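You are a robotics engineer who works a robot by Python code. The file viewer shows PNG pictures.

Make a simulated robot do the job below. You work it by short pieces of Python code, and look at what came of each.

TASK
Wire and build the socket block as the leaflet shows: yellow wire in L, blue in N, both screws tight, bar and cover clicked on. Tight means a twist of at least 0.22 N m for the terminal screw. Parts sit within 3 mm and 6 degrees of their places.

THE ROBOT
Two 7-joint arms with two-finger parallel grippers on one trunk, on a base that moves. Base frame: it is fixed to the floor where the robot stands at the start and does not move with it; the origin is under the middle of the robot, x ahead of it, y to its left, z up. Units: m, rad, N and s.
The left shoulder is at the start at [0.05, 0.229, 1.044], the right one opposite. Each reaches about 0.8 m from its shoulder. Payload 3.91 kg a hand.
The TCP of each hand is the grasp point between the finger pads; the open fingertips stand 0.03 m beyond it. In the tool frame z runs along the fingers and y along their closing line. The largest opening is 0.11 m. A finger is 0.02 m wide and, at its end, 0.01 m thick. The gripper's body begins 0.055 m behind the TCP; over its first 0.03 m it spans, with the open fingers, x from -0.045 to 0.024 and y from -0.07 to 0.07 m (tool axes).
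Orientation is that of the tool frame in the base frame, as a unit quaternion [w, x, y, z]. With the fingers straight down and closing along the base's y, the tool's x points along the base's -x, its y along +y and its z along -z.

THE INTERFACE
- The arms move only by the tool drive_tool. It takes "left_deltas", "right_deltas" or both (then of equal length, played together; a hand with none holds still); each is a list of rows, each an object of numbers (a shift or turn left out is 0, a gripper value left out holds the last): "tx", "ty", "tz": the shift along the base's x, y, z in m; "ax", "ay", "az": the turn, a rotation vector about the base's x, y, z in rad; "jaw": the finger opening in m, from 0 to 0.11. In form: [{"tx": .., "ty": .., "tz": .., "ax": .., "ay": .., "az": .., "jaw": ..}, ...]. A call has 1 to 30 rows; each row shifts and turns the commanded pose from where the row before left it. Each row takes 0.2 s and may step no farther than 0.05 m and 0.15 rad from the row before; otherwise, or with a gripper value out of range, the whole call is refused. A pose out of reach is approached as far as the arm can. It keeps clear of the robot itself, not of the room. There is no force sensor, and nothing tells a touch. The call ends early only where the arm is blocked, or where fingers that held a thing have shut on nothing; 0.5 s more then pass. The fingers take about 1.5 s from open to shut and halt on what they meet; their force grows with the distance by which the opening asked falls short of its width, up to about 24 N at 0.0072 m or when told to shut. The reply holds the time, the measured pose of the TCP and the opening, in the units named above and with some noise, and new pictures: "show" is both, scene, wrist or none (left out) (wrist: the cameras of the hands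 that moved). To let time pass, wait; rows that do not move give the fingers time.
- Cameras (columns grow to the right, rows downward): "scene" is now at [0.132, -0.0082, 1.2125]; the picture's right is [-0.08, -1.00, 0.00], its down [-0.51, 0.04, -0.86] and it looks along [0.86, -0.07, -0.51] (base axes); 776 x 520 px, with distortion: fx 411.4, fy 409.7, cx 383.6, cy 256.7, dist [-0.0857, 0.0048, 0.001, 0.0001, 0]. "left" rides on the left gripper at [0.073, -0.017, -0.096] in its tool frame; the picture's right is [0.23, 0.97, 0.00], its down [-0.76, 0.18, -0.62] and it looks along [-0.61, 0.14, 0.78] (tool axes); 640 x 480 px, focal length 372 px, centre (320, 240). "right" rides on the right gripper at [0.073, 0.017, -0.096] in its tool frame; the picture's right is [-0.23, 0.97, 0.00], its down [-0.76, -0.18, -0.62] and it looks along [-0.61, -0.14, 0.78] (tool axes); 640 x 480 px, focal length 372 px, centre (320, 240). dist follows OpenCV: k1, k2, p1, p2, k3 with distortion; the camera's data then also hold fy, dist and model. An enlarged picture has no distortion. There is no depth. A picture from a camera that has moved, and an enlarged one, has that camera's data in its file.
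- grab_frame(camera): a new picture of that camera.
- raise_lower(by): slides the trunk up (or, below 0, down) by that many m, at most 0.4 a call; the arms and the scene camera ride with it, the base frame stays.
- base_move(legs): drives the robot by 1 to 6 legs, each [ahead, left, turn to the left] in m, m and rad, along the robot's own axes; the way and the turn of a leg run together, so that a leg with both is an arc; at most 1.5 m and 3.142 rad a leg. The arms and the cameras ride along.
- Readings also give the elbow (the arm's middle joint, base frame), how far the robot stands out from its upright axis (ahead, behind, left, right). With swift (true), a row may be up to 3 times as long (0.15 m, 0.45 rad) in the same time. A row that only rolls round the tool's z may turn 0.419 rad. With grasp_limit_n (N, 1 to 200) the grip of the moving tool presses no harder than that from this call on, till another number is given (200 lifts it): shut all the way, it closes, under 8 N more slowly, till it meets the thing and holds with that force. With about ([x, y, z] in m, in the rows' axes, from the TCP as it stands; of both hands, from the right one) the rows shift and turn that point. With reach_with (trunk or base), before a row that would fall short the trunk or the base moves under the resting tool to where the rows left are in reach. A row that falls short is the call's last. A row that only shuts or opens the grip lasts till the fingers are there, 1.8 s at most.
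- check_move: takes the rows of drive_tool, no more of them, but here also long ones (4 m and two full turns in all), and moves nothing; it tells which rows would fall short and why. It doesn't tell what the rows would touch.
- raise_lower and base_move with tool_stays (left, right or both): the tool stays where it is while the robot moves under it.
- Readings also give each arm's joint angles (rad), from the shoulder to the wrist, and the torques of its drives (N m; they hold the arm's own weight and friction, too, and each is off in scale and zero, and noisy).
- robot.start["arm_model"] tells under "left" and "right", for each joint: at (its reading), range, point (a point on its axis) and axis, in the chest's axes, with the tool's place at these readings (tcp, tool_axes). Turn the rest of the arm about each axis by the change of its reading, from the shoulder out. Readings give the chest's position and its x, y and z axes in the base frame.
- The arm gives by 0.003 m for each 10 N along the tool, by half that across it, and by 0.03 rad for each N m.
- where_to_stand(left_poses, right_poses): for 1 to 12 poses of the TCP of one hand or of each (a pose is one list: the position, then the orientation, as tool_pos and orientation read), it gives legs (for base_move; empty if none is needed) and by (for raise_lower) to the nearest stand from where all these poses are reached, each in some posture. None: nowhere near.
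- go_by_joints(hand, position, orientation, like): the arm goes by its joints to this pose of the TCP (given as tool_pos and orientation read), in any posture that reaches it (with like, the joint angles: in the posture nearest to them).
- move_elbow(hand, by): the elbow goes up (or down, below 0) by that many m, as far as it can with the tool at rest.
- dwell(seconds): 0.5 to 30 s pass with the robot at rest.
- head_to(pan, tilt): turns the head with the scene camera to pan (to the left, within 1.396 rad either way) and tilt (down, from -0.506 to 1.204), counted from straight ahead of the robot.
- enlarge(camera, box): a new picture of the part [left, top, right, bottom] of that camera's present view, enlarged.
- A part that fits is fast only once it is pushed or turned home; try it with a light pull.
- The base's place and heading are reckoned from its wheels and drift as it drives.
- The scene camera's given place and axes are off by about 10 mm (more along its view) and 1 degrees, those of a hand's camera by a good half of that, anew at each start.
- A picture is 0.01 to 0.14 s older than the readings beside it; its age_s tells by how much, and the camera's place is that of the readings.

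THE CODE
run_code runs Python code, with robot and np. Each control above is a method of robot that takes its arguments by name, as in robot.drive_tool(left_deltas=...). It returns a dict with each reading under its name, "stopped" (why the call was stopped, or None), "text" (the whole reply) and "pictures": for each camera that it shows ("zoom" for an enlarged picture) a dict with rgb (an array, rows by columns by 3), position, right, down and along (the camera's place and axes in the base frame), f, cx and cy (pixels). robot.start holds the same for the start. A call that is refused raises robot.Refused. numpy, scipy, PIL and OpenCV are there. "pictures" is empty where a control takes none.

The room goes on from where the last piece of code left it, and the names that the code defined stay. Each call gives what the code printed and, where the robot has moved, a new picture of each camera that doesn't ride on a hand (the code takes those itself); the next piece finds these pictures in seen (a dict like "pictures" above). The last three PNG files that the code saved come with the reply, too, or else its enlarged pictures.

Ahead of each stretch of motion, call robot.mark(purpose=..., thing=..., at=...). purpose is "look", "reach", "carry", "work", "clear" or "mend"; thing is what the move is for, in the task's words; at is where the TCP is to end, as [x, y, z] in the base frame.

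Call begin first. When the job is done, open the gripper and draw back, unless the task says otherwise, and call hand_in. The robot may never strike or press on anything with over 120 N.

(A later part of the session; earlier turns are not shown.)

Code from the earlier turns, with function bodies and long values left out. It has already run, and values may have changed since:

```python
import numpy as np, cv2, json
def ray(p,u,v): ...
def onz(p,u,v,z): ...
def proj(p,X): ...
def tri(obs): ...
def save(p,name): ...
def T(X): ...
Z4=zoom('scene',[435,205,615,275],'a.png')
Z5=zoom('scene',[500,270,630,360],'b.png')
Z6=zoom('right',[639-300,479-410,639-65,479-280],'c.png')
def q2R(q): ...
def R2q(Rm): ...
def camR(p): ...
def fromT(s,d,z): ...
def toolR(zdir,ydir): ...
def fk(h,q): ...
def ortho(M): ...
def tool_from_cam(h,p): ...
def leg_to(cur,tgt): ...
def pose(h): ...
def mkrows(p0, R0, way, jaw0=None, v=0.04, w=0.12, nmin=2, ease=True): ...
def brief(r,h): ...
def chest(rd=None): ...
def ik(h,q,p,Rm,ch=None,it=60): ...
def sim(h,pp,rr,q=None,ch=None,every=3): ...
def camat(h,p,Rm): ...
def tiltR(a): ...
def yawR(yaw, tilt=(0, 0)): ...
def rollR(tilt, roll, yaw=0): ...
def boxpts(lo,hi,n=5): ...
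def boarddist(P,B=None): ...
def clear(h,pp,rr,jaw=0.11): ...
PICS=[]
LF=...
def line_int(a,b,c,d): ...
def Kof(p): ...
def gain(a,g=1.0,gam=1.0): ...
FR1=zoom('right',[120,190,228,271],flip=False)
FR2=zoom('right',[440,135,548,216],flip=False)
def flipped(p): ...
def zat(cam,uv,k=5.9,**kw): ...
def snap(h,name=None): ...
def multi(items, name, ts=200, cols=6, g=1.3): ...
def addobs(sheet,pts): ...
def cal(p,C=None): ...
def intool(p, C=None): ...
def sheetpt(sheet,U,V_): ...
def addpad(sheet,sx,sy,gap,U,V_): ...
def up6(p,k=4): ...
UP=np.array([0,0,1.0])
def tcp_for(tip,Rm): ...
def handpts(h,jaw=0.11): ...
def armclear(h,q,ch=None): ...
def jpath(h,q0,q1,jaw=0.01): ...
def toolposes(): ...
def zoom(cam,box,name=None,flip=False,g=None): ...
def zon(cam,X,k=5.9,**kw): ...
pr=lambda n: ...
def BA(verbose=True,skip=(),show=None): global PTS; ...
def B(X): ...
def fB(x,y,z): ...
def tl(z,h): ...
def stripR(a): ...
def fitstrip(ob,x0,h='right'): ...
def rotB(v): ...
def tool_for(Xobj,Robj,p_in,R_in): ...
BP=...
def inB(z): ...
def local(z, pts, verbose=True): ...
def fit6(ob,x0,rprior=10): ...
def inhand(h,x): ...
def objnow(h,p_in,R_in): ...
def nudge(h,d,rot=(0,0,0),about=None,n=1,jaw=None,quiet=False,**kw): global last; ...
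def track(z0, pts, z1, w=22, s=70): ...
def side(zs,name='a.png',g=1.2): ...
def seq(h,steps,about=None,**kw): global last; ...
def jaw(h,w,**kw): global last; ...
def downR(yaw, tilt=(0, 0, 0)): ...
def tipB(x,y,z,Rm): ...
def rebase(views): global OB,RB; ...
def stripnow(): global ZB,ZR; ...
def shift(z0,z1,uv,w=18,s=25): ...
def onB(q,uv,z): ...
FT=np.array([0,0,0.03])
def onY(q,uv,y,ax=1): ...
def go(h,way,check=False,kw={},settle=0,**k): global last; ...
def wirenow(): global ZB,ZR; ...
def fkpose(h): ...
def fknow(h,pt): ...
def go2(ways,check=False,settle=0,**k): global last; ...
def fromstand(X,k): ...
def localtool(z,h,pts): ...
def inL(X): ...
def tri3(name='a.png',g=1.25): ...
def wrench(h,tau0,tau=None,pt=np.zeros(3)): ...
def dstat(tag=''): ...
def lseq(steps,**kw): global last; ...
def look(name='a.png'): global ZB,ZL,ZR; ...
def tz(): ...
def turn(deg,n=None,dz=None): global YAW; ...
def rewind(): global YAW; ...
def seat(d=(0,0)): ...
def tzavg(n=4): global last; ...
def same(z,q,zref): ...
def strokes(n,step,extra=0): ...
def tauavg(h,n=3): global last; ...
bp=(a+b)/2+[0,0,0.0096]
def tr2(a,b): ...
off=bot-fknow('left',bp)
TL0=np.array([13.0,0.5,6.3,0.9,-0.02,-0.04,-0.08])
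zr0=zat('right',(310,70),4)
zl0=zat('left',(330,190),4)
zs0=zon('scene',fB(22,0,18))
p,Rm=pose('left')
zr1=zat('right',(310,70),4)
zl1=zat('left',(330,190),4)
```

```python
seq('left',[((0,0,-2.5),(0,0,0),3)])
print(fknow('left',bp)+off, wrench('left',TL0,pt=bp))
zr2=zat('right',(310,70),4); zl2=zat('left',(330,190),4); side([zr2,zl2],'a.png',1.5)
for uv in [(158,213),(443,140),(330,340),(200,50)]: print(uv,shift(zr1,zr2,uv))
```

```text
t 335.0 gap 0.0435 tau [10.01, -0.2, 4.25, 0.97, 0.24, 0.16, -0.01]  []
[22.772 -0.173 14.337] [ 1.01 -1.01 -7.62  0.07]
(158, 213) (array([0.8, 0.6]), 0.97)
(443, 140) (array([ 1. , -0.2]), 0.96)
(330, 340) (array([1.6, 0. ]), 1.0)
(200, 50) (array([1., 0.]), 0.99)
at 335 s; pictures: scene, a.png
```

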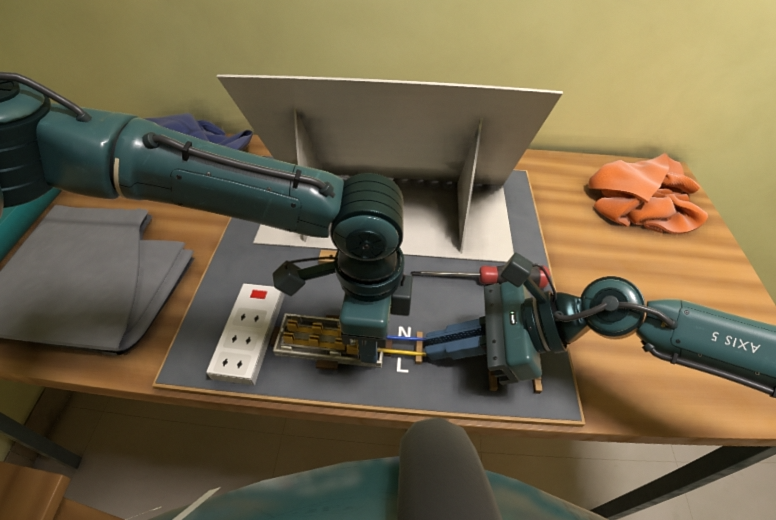

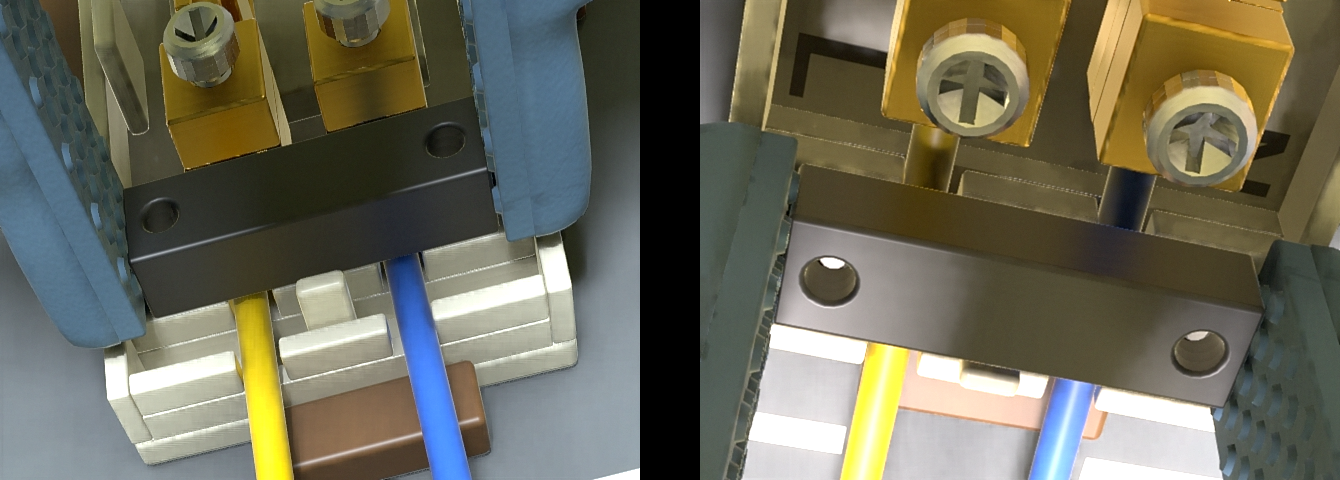

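```python
seq('left',[((0,0,-3),(0,0,0),3)])
print(fknow('left',bp)+off, wrench('left',TL0,pt=bp))
zr3=zat('right',(310,70),4); zl3=zat('left',(330,190),4); side([zr3,zl3],'a.png',1.5)
for uv in [(158,213),(443,140),(330,340),(200,50),(100,335),(545,228)]: print(uv,shift(zr2,zr3,uv))
for uv in [(130,280),(500,352),(272,80)]: print(uv,shift(zl2,zl3,uv))
```

```text
t 335.7 gap 0.0435 tau [8.18, -0.18, 1.97, -0.23, -0.27, 0.08, -0.07]  []
[23.046  0.341 14.519] [  0.51   1.31 -15.75   0.01]
(158, 213) (array([ 2.6, -0.4]), 0.98)
(443, 140) (array([2.6, 0.2]), 0.95)
(330, 340) (array([1.8, 0. ]), 1.0)
(200, 50) (array([2.6, 0.2]), 0.98)
(100, 335) (array([ 2.8, -0.8]), 0.96)
(545, 228) (array([2.2, 0.2]), 0.96)
(130, 280) (array([-0.2,  0.2]), 1.0)
(500, 352) (array([-0.4,  0. ]), 1.0)
(272, 80) (array([-0.6,  0.4]), 0.99)
at 336 s; pictures: scene, a.png
```

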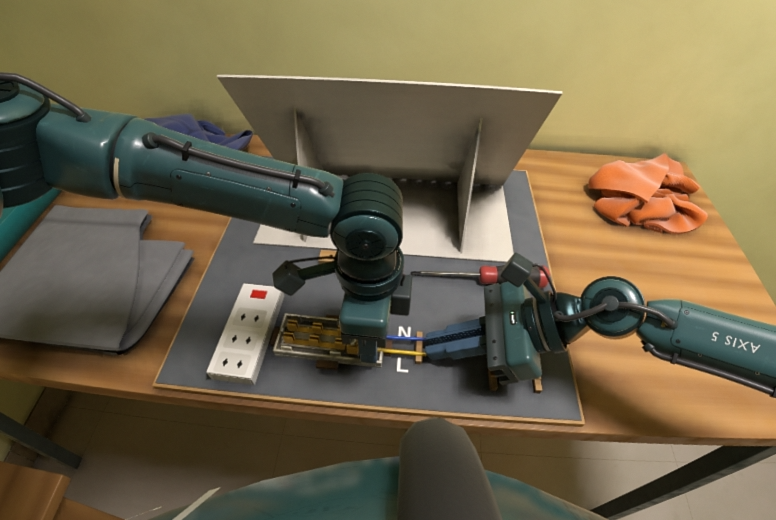

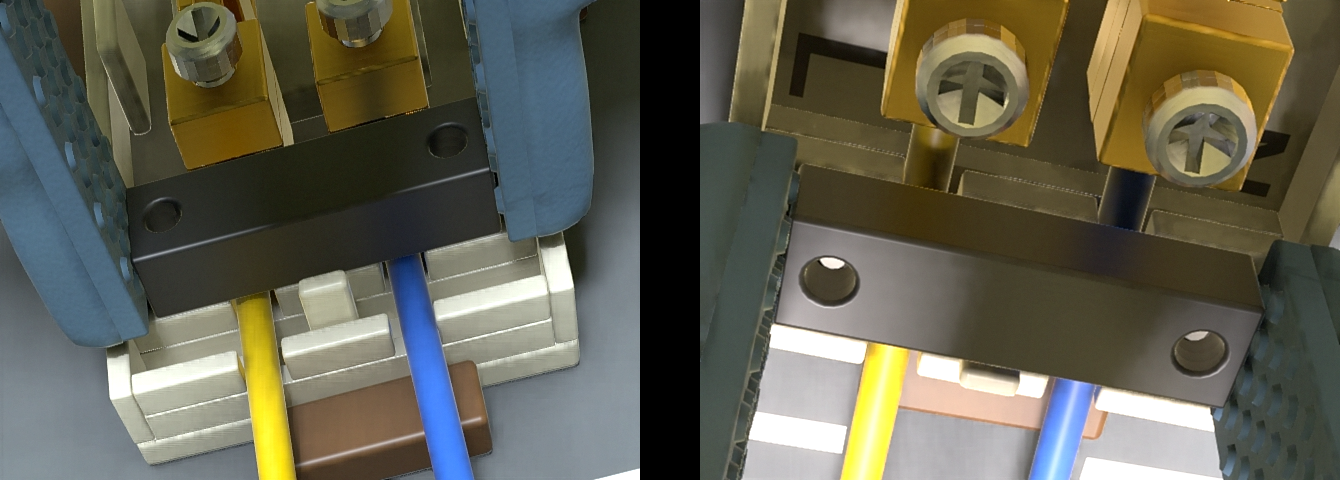

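```python
print({k:np.round(v,1) for k,v in BP.items()})
import os,glob
fs=sorted(glob.glob('*.png'),key=os.path.getmtime);print(os.getcwd(),fs)
print([(i,p['cam'],p['stand'],p['rgb'].shape[:2],round(p['f'])) for i,p in enumerate(PICS) if p['stand']!=3])
```

```text
{'b_fl': array([-100.8,   29. ,   14. ]), 'b_nl': array([-100.8,  -29. ,   14. ]), 'b_fr': array([39.4, 29. , 14. ]), 'b_nr': array([ 39.4, -29. ,  14. ]), 'Lhole': array([ 0. , -9.5, 23. ]), 'Nhole': array([ 0. ,  9.5, 23. ]), 'cL_n': array([-91.3, -13.9,   9.2]), 'cL_f': array([-91.3,  -5.1,   9.2]), 'cN_n': array([-91.3,   5.1,   9.2]), 'cN_f': array([-91.3,  13.9,   9.2]), 'rib_f': array([-95. ,  17. ,   9.2]), 'pegN': array([23.3, 17.5, 19.8]), 'pegL': array([ 23.3, -17.5,  19.8]), 'tL_nr': array([  7.1, -15.8,  23. ]), 'tL_nl': array([ -7.1, -15.8,  23. ]), 'hN': array([ 0.3,  9.5, 28.5]), 'hL': array([-0. , -9.4, 28.3])}
/workdir/runs/start0 ['L.png', 'R.png', 'c.png', 's.png', 'l.png', 'r.png', 'b.png', 'a.png']
Traceback (most recent call last):
  File "code133", line 4, in <module>
    print([(i,p['cam'],p['stand'],p['rgb'].shape[:2],round(p['f'])) for i,p in enumerate(PICS) if p['stand']!=3])
                                                                                                  ~^^^^^^^^^
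KeyError: 'stand'
at 336 s; pictures: none, as the robot has not moved
```

```python
print(len(PICS));print([(i,p['cam'],p.get('stand'),round(p['f'])) for i,p in enumerate(PICS) if p.get('stand')!=3])
```

```text
99
[(0, 'right', None, 372), (1, 'right', 1, 372), (2, 'right', None, 372), (3, 'left', None, 372), (4, 'right', 1, 372), (5, 'left', 1, 372), (6, 'right', 1, 372), (7, 'scene', 1, 411), (8, 'right', 1, 372), (9, 'right', 1, 372), (10, 'right', 1, 372), (11, 'right', 1, 372), (12, 'right', 1, 372), (13, 'right', 1, 372), (14, 'right', 1, 372), (15, 'right', 2, 372), (16, 'left', 2, 372), (17, 'right', 2, 372), (18, 'left', 2, 372), (19, 'scene', 2, 411)]
at 336 s; pictures: none, as the robot has not moved
```

```python
side([Z4,Z5],'a.png',1.2); side([Z6,LF],'b.png',1.2); side([FR1,FR2],'c.png',1.2)
```

```text
at 336 s; pictures: a.png, b.png, c.png
```

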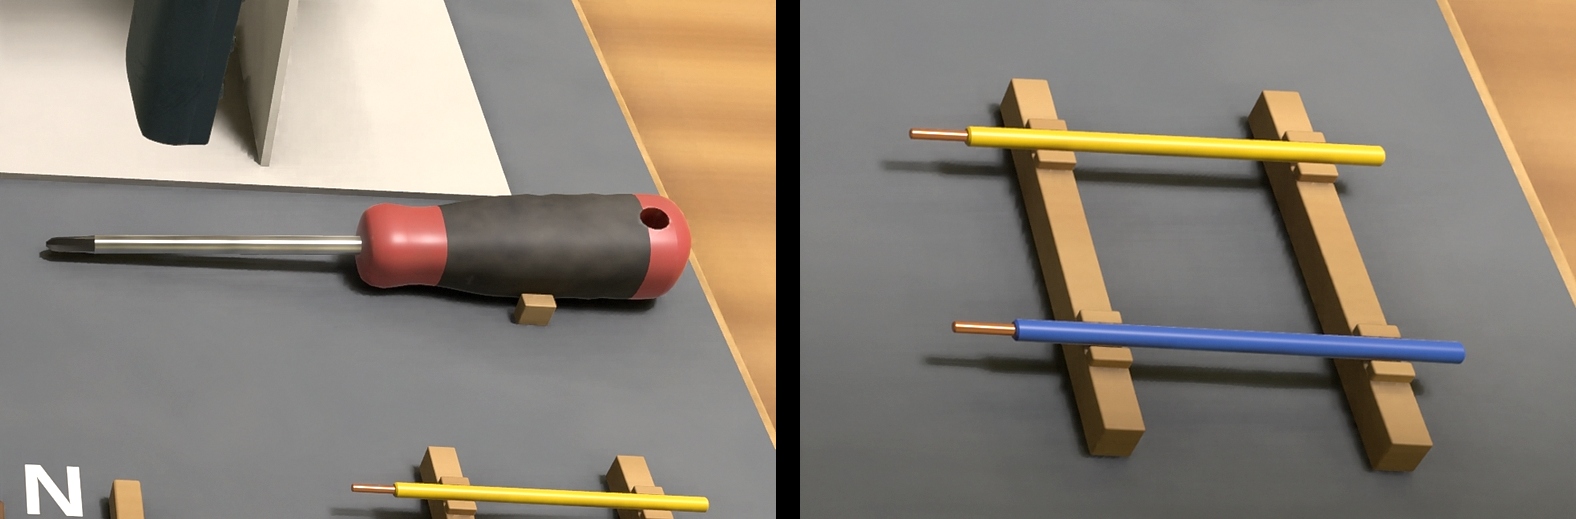

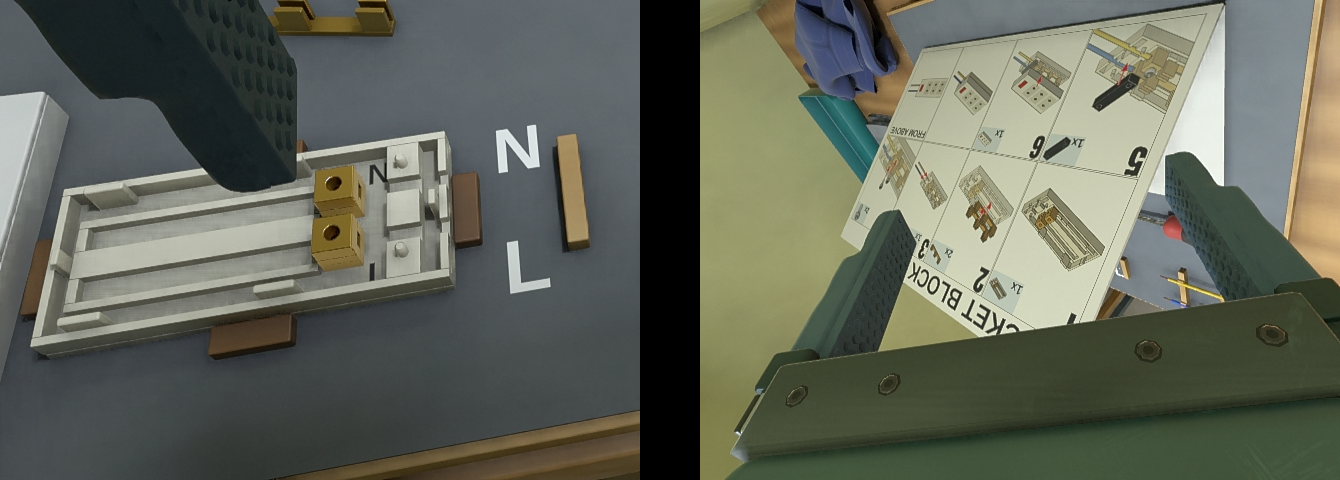

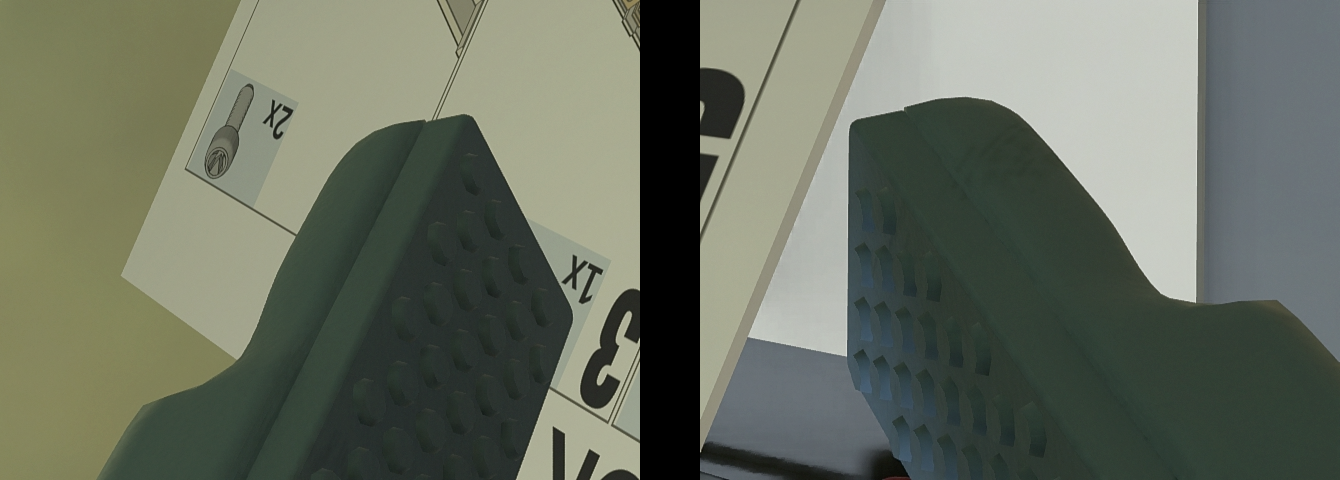

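```python
za=zat('right',(275,75),6); zb=zat('right',(345,60),6); side([za,zb],'a.png',1.6)
zc=zat('left',(290,180),6); zd=zat('left',(370,190),6); side([zc,zd],'b.png',2.2)
```

```text
at 336 s; pictures: a.png, b.png
```

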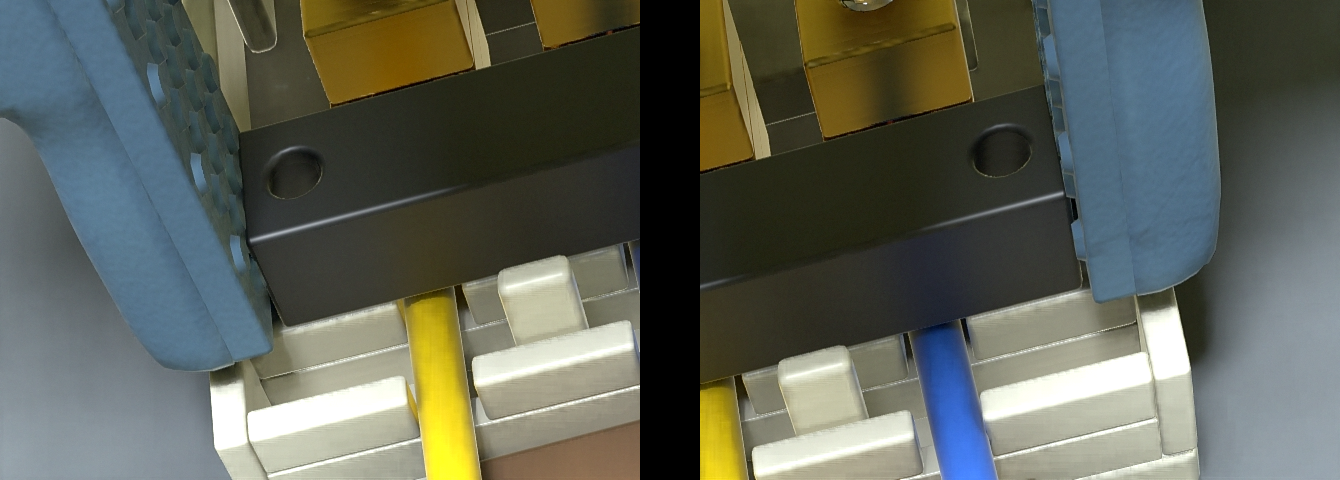

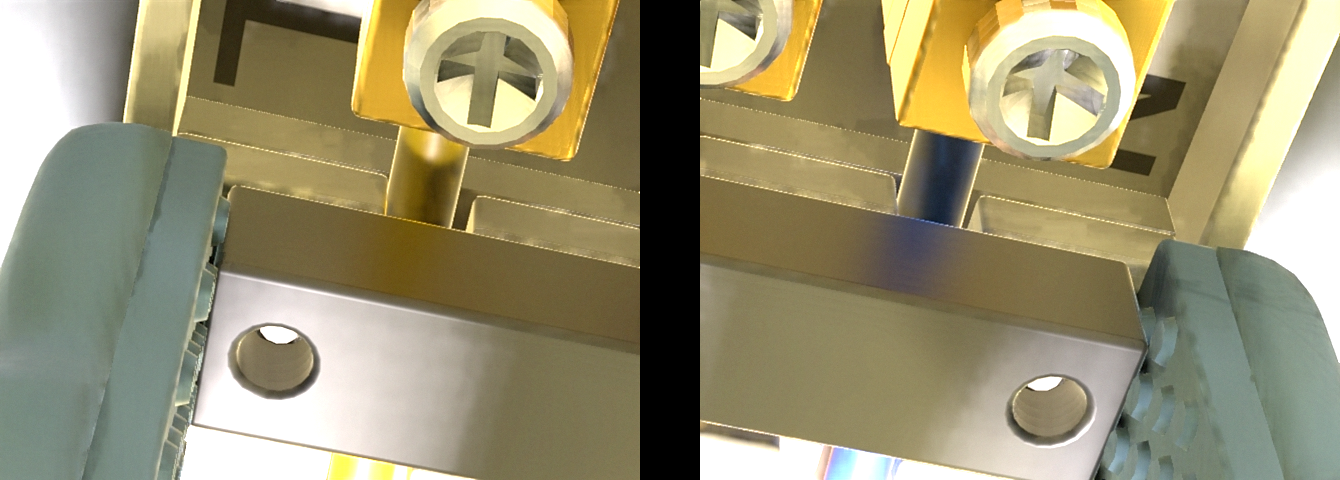

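```python
seq('left',[((0,0,-3),(0,0,0),3)])
print(fknow('left',bp)+off, wrench('left',TL0,pt=bp))
zr4=zat('right',(310,70),4); zl4=zat('left',(330,190),4); side([zr4,zl4],'a.png',1.5)
for uv in [(158,213),(443,140),(330,340),(200,50),(100,335),(545,228)]: print(uv,shift(zr3,zr4,uv))
for uv in [(130,280),(500,352),(272,80)]: print(uv,shift(zl3,zl4,uv))
```

```text
t 336.4 gap 0.0435 tau [5.9, -0.71, 0.09, 0.08, -0.16, 0.35, -0.1]  []
[22.727  0.098 14.698] [  1.72   0.87 -22.77  -0.03]
(158, 213) (array([0.6, 0.6]), 0.98)
(443, 140) (array([0.4, 0.2]), 0.96)
(330, 340) (array([2.2, 0. ]), 1.0)
(200, 50) (array([0.6, 0.2]), 0.98)
(100, 335) (array([0.4, 0.8]), 0.97)
(545, 228) (array([0.6, 0.2]), 0.95)
(130, 280) (array([0.2, 0.4]), 1.0)
(500, 352) (array([ 0.2, -0.2]), 1.0)
(272, 80) (array([0.4, 0.2]), 0.99)
at 336 s; pictures: scene, a.png
```

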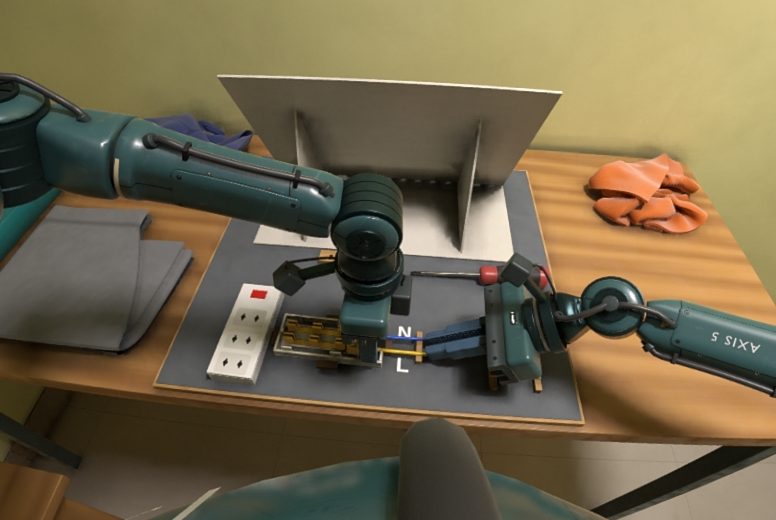

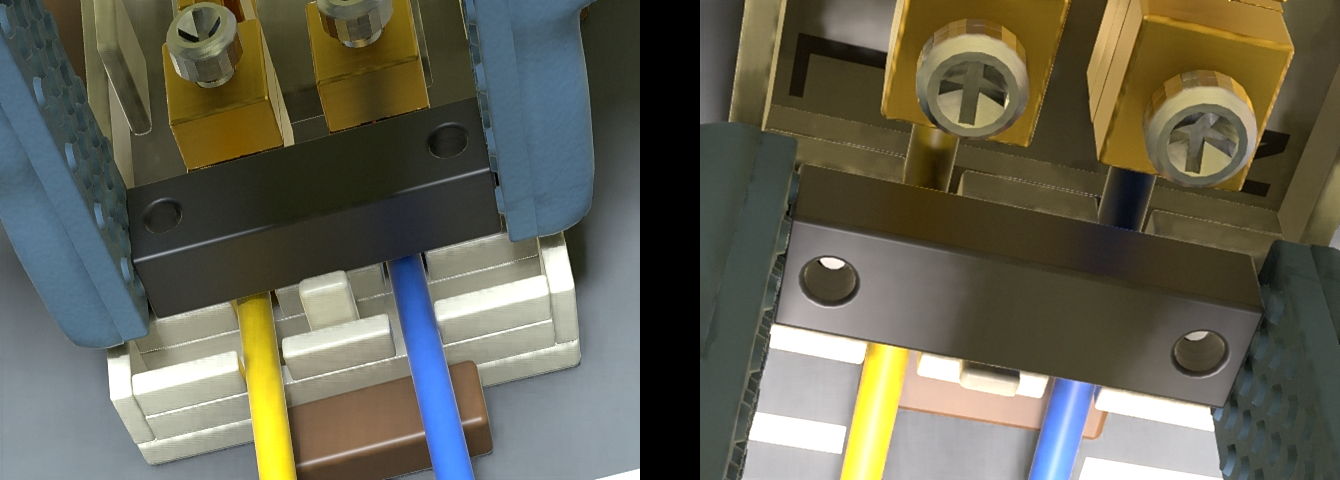

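```python
seq('left',[((0,0,8),(0,0,0),3),((0,0,3.0),(0,0,0),3)])
print(fknow('left',bp)+off, wrench('left',TL0,pt=bp))
zr5=zat('right',(310,70),4); zl5=zat('left',(330,190),4); side([zr5,zl5],'a.png',1.5)
for uv in [(158,213),(443,140),(330,340),(200,50),(100,335),(545,228),(150,455),(480,375)]: print(uv,shift(zr4,zr5,uv))
for uv in [(130,280),(500,352),(272,80)]: print(uv,shift(zl4,zl5,uv))
```

```text
t 337.9 gap 0.0435 tau [12.58, 1.4, 5.65, 1.16, 0.13, -0.58, -0.18]  []
[22.158  1.148 14.918] [-2.36 -1.07  0.41 -0.1 ]
(158, 213) (array([-7.4, -4.6]), 0.96)
(443, 140) (array([-6.6, -4.6]), 0.94)
(330, 340) (array([ 7.6, -7.8]), 0.99)
(200, 50) (array([-7. , -4.2]), 0.97)
(100, 335) (array([-7.4, -4.4]), 0.94)
(545, 228) (array([-6.4, -4.2]), 0.89)
(150, 455) (array([-6.8, -3.4]), 0.94)
(480, 375) (array([-7.2, -3.8]), 0.91)
(130, 280) (array([-0.2, -0.4]), 1.0)
(500, 352) (array([-0.2,  0.2]), 1.0)
(272, 80) (array([-0.4, -0.8]), 0.99)
at 338 s; pictures: scene, a.png
```

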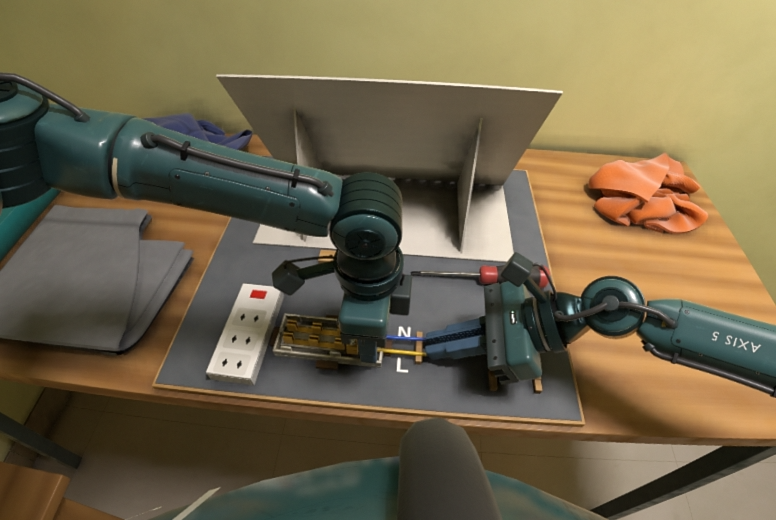

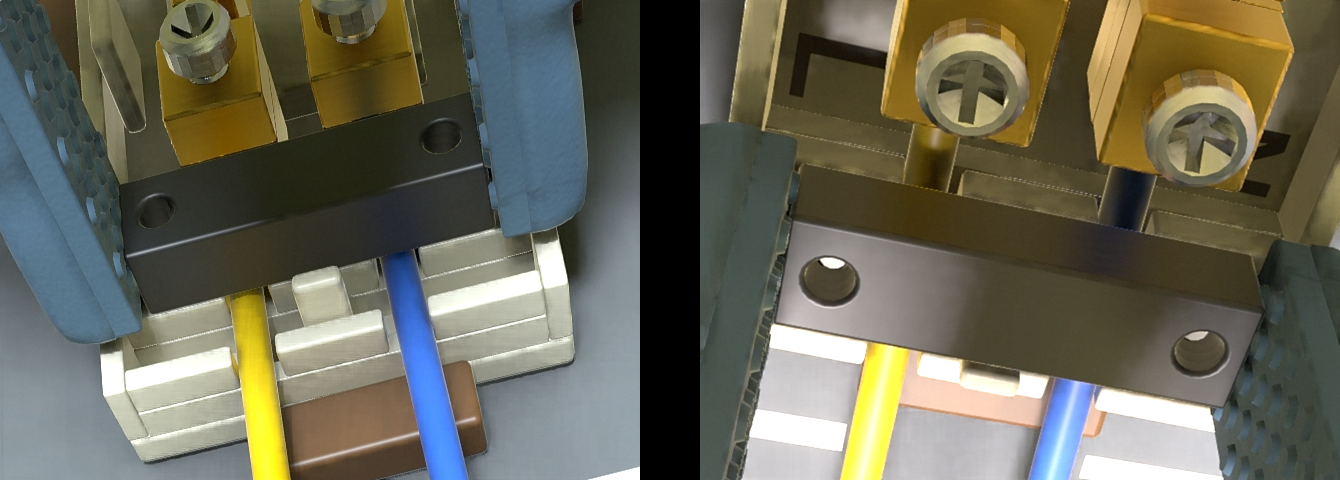

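```python
zs4=zon('scene',fB(-30,0,10),k=4)
seq('left',[((0,0,2.0),(0,0,0),2)])
print(fknow('left',bp)+off, wrench('left',TL0,pt=bp))
zr6=zat('right',(310,70),4); zl6=zat('left',(330,190),4); side([zr6,zl6],'a.png',1.5)
for uv in [(155,210),(443,136),(200,50),(100,335),(545,228),(150,455),(480,375)]: print(uv,shift(zr5,zr6,uv))
for uv in [(130,280),(500,352),(272,80)]: print(uv,shift(zl5,zl6,uv))
zs5=zon('scene',fB(-30,0,10),k=4); side([zs4,zs5],'b.png',1.3)
```

```text
t 338.5 gap 0.0435 tau [13.22, 1.25, 5.82, 1.07, 0.13, -0.65, -0.17]  []
[22.197  1.494 16.775] [-2.68 -1.06  1.56 -0.09]
(155, 210) (array([-4.4, -8.4]), 0.96)
(443, 136) (array([-2.6, -8.8]), 0.96)
(200, 50) (array([-3.4, -8.8]), 0.97)
(100, 335) (array([-4.6, -7.6]), 0.96)
(545, 228) (array([-1.8, -8. ]), 0.98)
(150, 455) (array([-4.8, -5.8]), 0.94)
(480, 375) (array([-1.8, -6.6]), 0.85)
(130, 280) (array([ 0.2, -0.2]), 1.0)
(500, 352) (array([ 0.2, -0.2]), 1.0)
(272, 80) (array([ 0.6, -1.2]), 0.98)
at 339 s; pictures: scene, a.png, b.png
```

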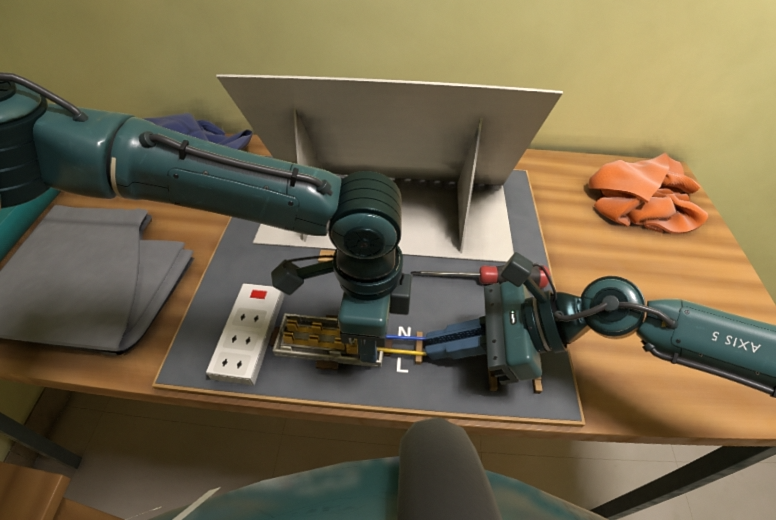

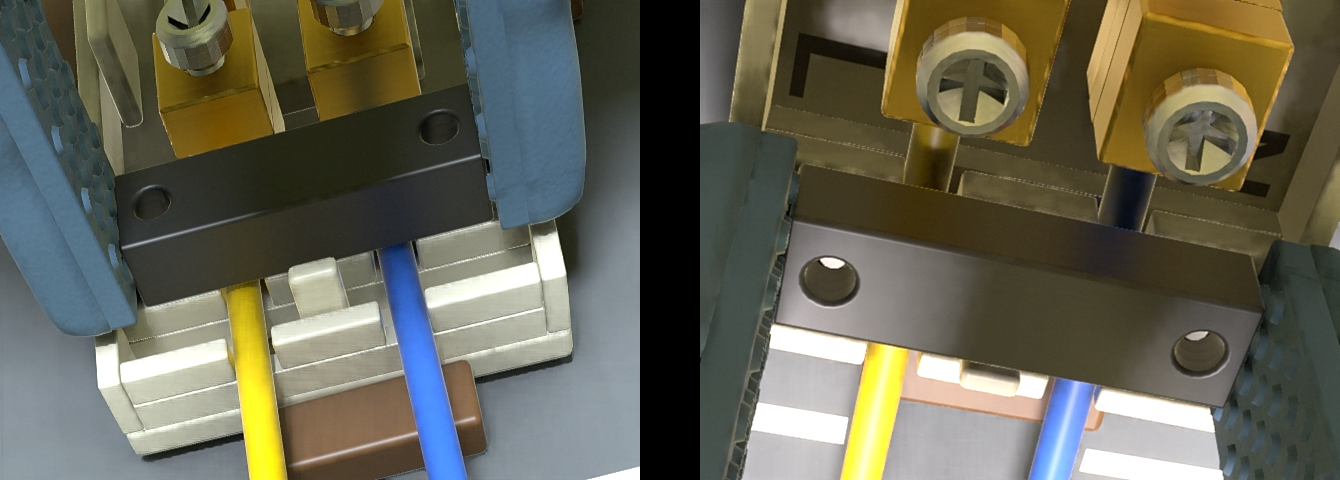

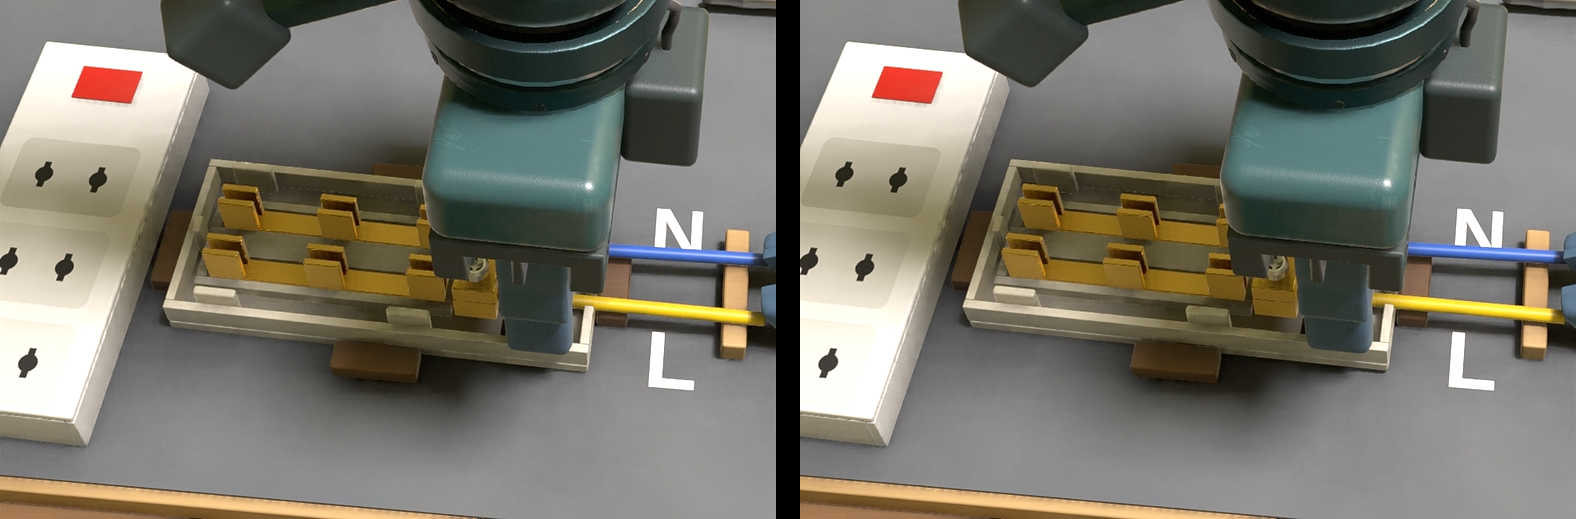

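```python
seq('left',[((0,0,-3.3),(0,0,0),2)])
print(fknow('left',bp)+off, wrench('left',TL0,pt=bp))
zc1=zat('scene',(256,303),5.9); zc2=zat('scene',(240,358),5.9); side([zc1,zc2],'a.png',1.0)
zr7=zat('right',(310,70),4); zl7=zat('left',(330,190),4); side([zr7,zl7],'b.png',1.5)
```

```text
t 339.2 gap 0.0435 tau [12.52, 0.96, 4.5, 0.53, -0.03, -0.7, -0.04]  []
[22.469  1.091 14.31 ] [-2.94 -0.18 -2.56  0.04]
at 339 s; pictures: scene, a.png, b.png
```

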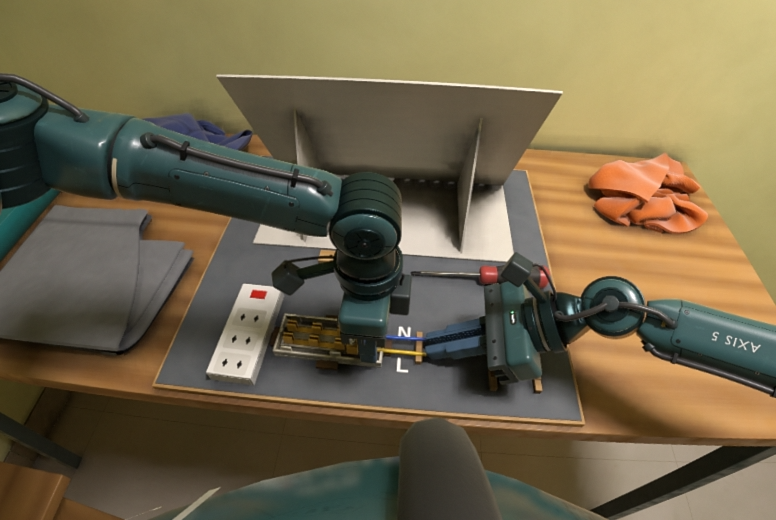

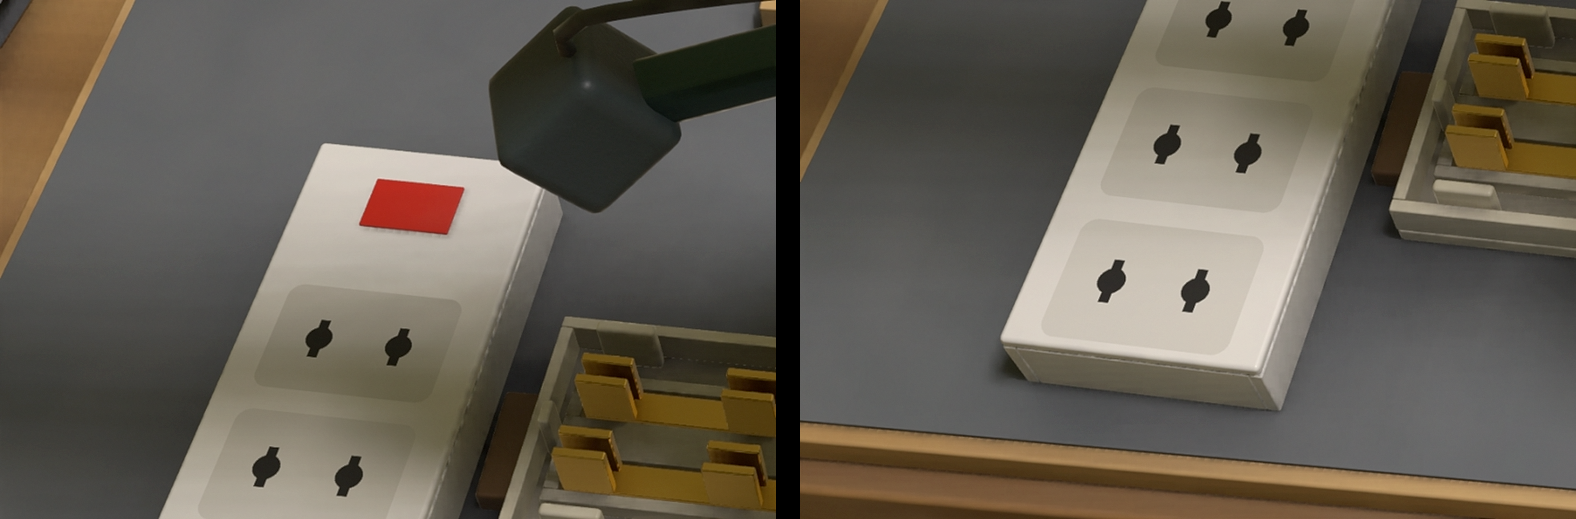

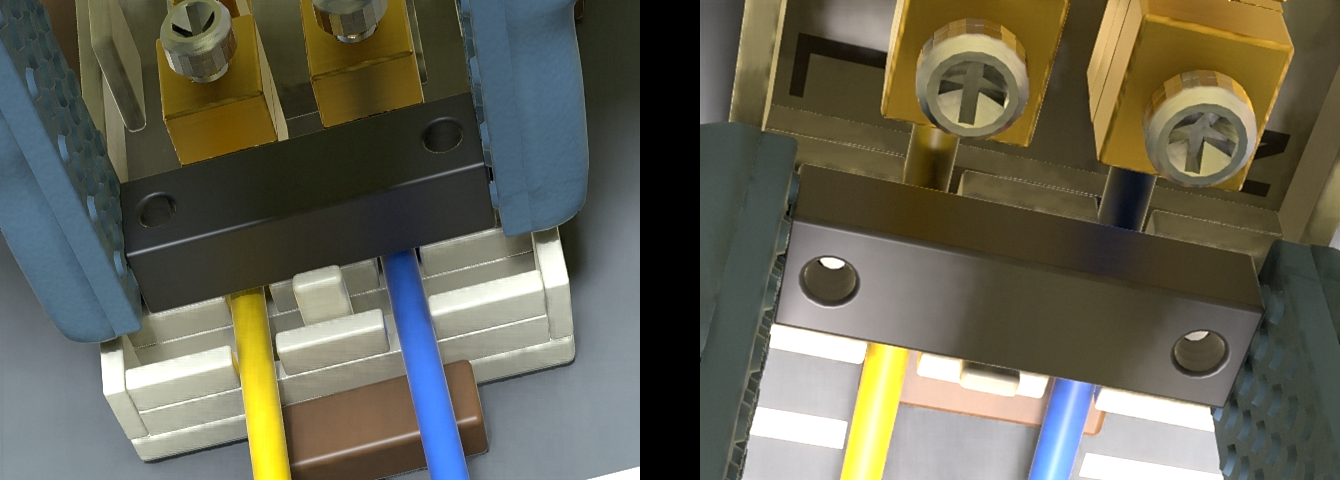

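```python
q1=local(zc1,{'b_fl':(566,318)}); q2=local(zc2,{'b_nl':(590,210)})
for n,q,uv,z in [('bnl',q2,(229,381),0),('bnr',q2,(481,410),0),('bfr',q1,(562,213),0)]: print(n,np.round(onB(q,uv,z),1))
for H in (20,21,22,23):
    print(H,[ (n,np.round(onB(q,uv,H)[:2],1).tolist()) for n,q,uv in [('tnl',q2,(202,343)),('tnr',q2,(461,374)),('tfl',q1,(324,143))]])
H=21
for q,uv in [(q1,(378,179)),(q1,(464,187)),(q1,(447,233)),(q1,(360,225)),(q1,(319,338)),(q1,(398,347)),(q1,(266,466)),(q1,(349,476)),(q2,(367,145)),(q2,(447,153)),(q2,(311,281)),(q2,(395,290))]: print(np.round(onB(q,uv,H),1))
print('chock',onB(q2,(571,175),7.5),onB(q2,(604,72),7.5))
```

```text
scene shift [-0.36  0.84  0.64] res [-0.1 -0.6]
scene shift [-0.39  0.38  0.32] res [-0.2 -0.3]
bnl [-173.   -72.3    0. ]
bnr [-115.3  -72.3    0. ]
bfr [-115.3   68.1    0. ]
20 [('tnl', [-172.3, -72.7]), ('tnr', [-114.6, -72.9]), ('tfl', [-172.5, 68.4])]
21 [('tnl', [-171.8, -73.1]), ('tnr', [-114.2, -73.3]), ('tfl', [-172.0, 67.6])]
22 [('tnl', [-171.2, -73.5]), ('tnr', [-113.8, -73.7]), ('tfl', [-171.4, 66.9])]
23 [('tnl', [-170.7, -73.9]), ('tnr', [-113.5, -74.2]), ('tfl', [-170.9, 66.2])]
[-155.    58.5   21. ]
[-133.4   58.6   21. ]
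[-133.3   44.8   21. ]
[-154.9   44.6   21. ]
[-153.7   12.4   21. ]
[-134.7   12.1   21. ]
[-154.   -21.5   21. ]
[-134.8  -21.8   21. ]
[-153.7  -22.5   21. ]
[-134.8  -22.4   21. ]
[-153.9  -56.4   21. ]
[-134.9  -56.3   21. ]
chock [-110.077  -17.569    7.5  ] [-110.451   10.363    7.5  ]
at 339 s; pictures: none, as the robot has not moved
```

```python
p,Rm=pose('left')
robot.mark(purpose='clear',thing='bar',at=[float(v) for v in p+UP*0.03])
g=jaw('left',0.064)
Rc=downR(270)
p,Rm=pose('left')
way=[(p+UP*0.028,Rm),(tipB(-30,-1,58,downR(210)),downR(210)),(tipB(-135,-2,52,downR(264)),downR(264)),(tipB(-145.2,-2.1,34,Rc),Rc)]
pp,rr=go('left',way,check=True,v=0.035,w=0.14); clear('left',pp,rr,0.064); sim('left',pp,rr)
zr8=zat('right',(310,70),4); zl8=zat('left',(330,190),4); side([zr8,zl8],'b.png',1.5)
```

```text
t 339.9 gap 0.0645 
13 every row is in reach
board clearance 0.155 at 7 max d 0.146
0 [ 1.53  0.4  -1.89  1.86  1.43 -1.26 -0.09] 0.0 elb [0.911 0.042 1.123] wr [0.629 0.085 1.029]
3 [ 1.59  0.48 -1.85  1.93  1.49 -1.32  0.13] 0.0 elb [0.932 0.035 1.143] wr [0.645 0.085 1.066]
6 [ 1.61  0.64 -1.86  2.02  1.48 -1.32  0.46] 0.0 elb [0.977 0.01  1.146] wr [0.696 0.084 1.069]
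9 [ 1.61  0.8  -1.87  2.06  1.46 -1.32  0.77] 0.0 elb [ 1.015 -0.019  1.145] wr [0.744 0.084 1.068]
12 [ 1.6   0.94 -1.89  2.07  1.44 -1.31  1.07] 0.0 elb [ 1.045 -0.051  1.141] wr [0.789 0.085 1.06 ]
13 [ 1.57  0.95 -1.9   2.06  1.41 -1.28  1.12] 0.0 elb [ 1.048 -0.053  1.135] wr [0.796 0.085 1.045]
at 340 s; pictures: scene, b.png
```

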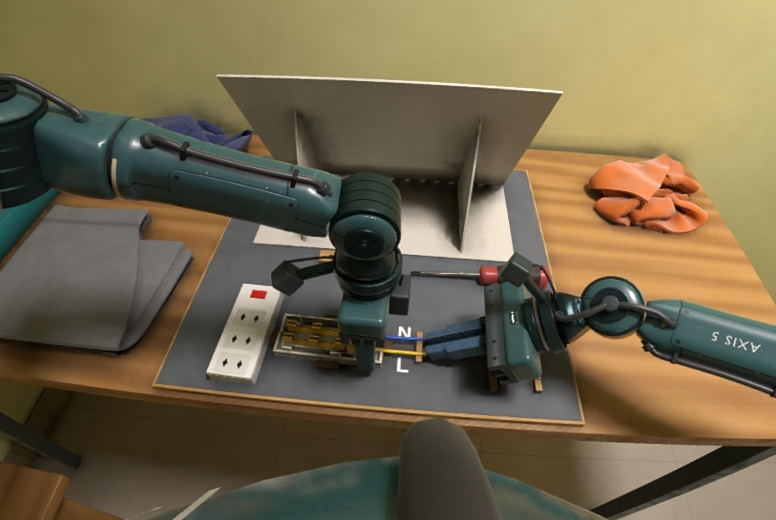

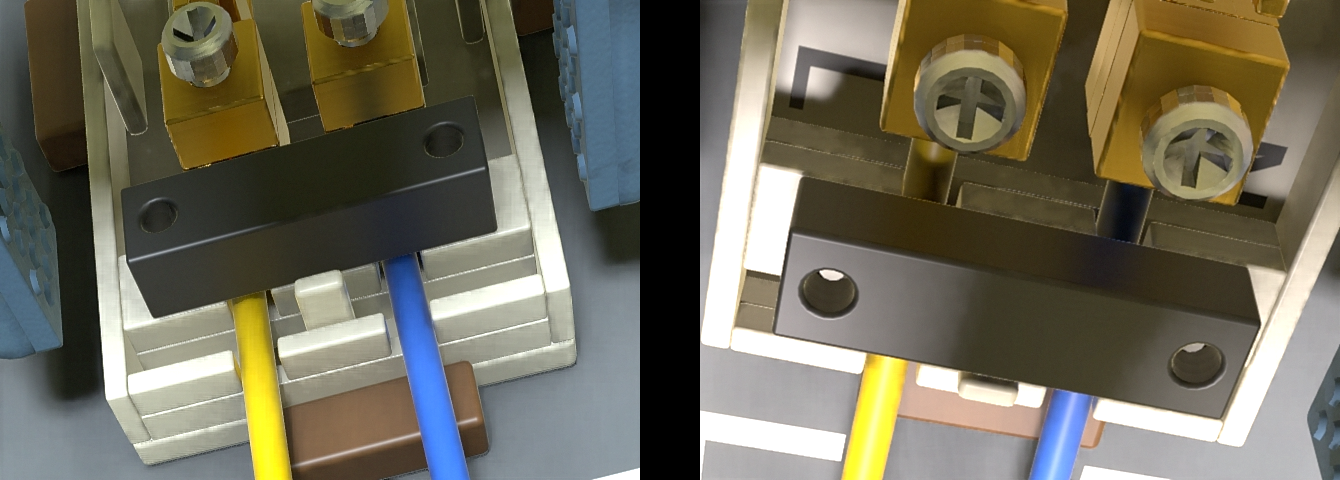

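```python
robot.mark(purpose='reach',thing='cover',at=[float(v) for v in tipB(-144.2,-2.1,9.5,Rc)])
go('left',way,v=0.035,w=0.14,settle=1)
print('tip',B(pose('left')[0]+pose('left')[1]@FT),fknow('left',FT))
ql=snap('left','l.png')
zs=zon('scene',fB(12,0,16)); zs2=zon('scene',fB(-125,0,20)); side([zs,zs2],'a.png',1.2)
qr=snap('right'); zr9=zat('right',(305,40),6); side([qr,zr9],'b.png',1.4)
```

```text
t 342.9  gap 0.0645 q [ 1.56  0.95 -1.89  2.06  1.4  -1.28  1.13] tau [10.96, 0.61, 5.68, 1.13, 0.03, -0.08, -0.05] err [ 0.2 -0.7  0.3] []
tip [-144.896   -2.762   34.303] [-145.775   -2.358   34.857]
at 343 s; pictures: scene, l.png, a.png, b.png
```

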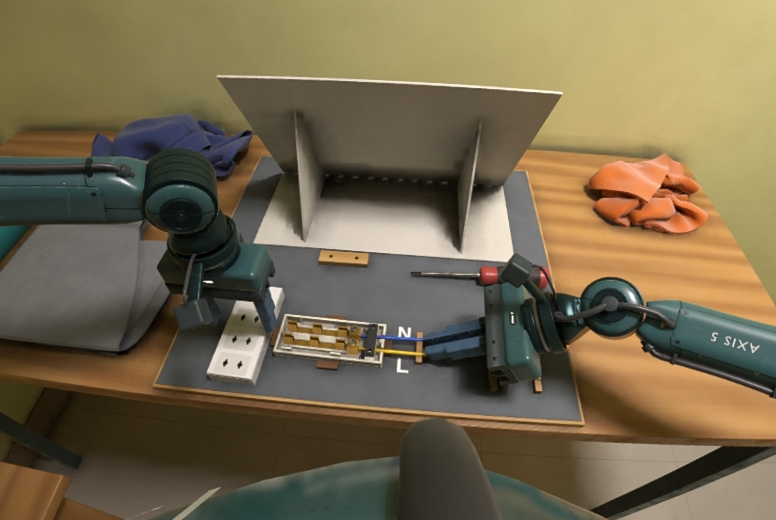

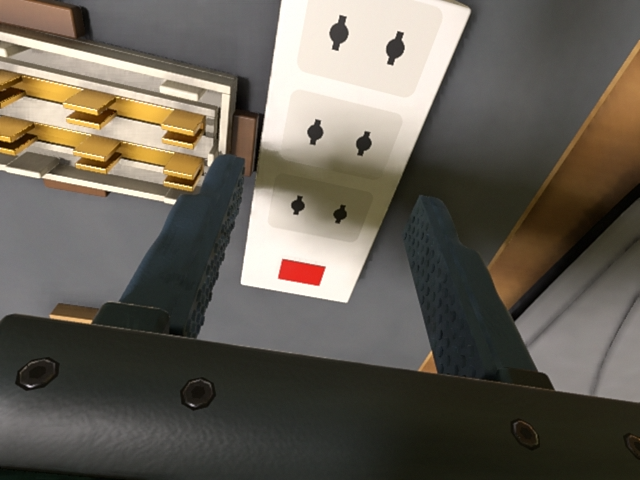

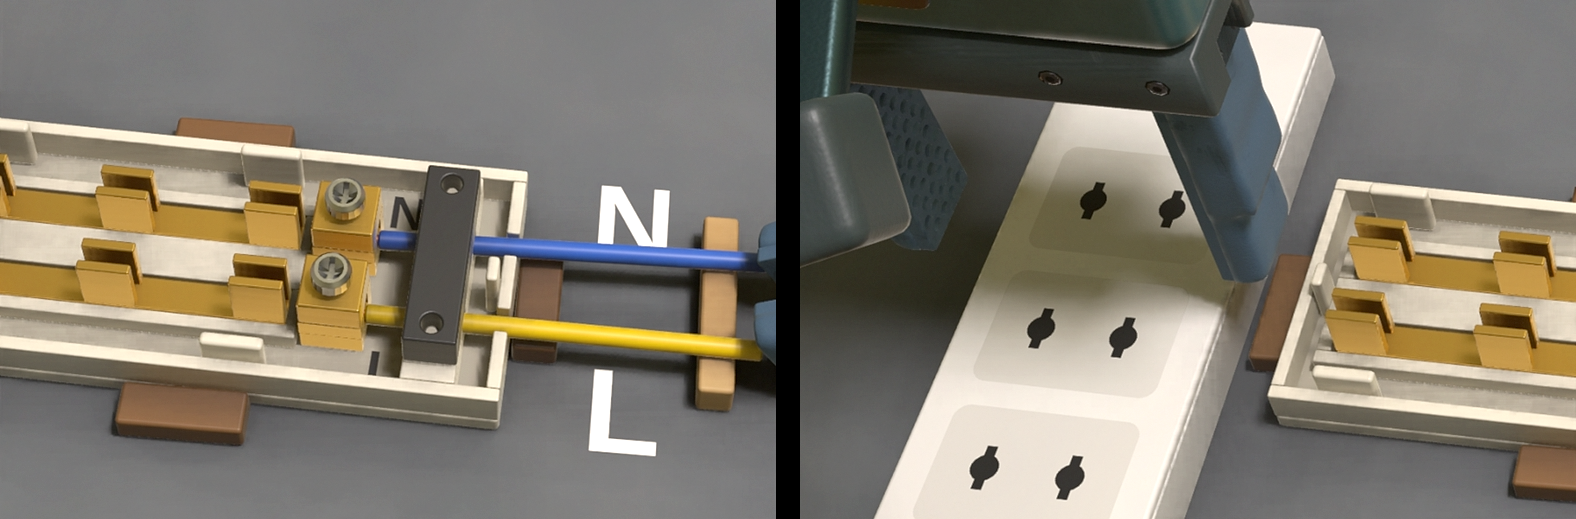

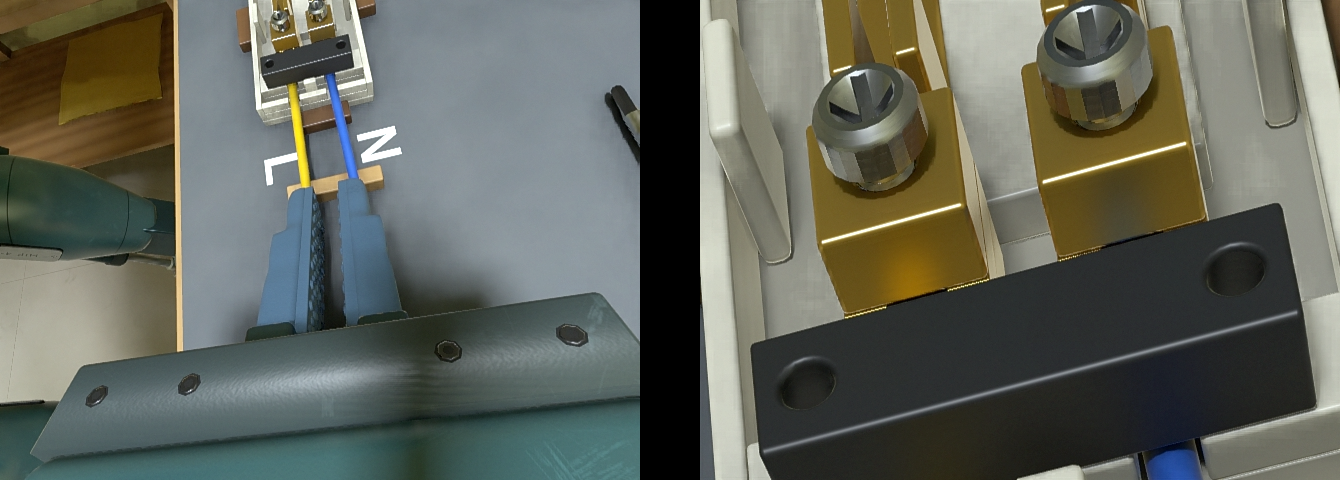

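```python
k1=zat('left',(385,55),3.2); k2=zat('left',(320,170),3.2); k3=zat('left',(300,270),4); k4=zat('left',(215,110),5)
side([k1,k2],'a.png',0.9); side([k3,k4],'b.png',0.9)
```

```text
at 343 s; pictures: a.png, b.png
```

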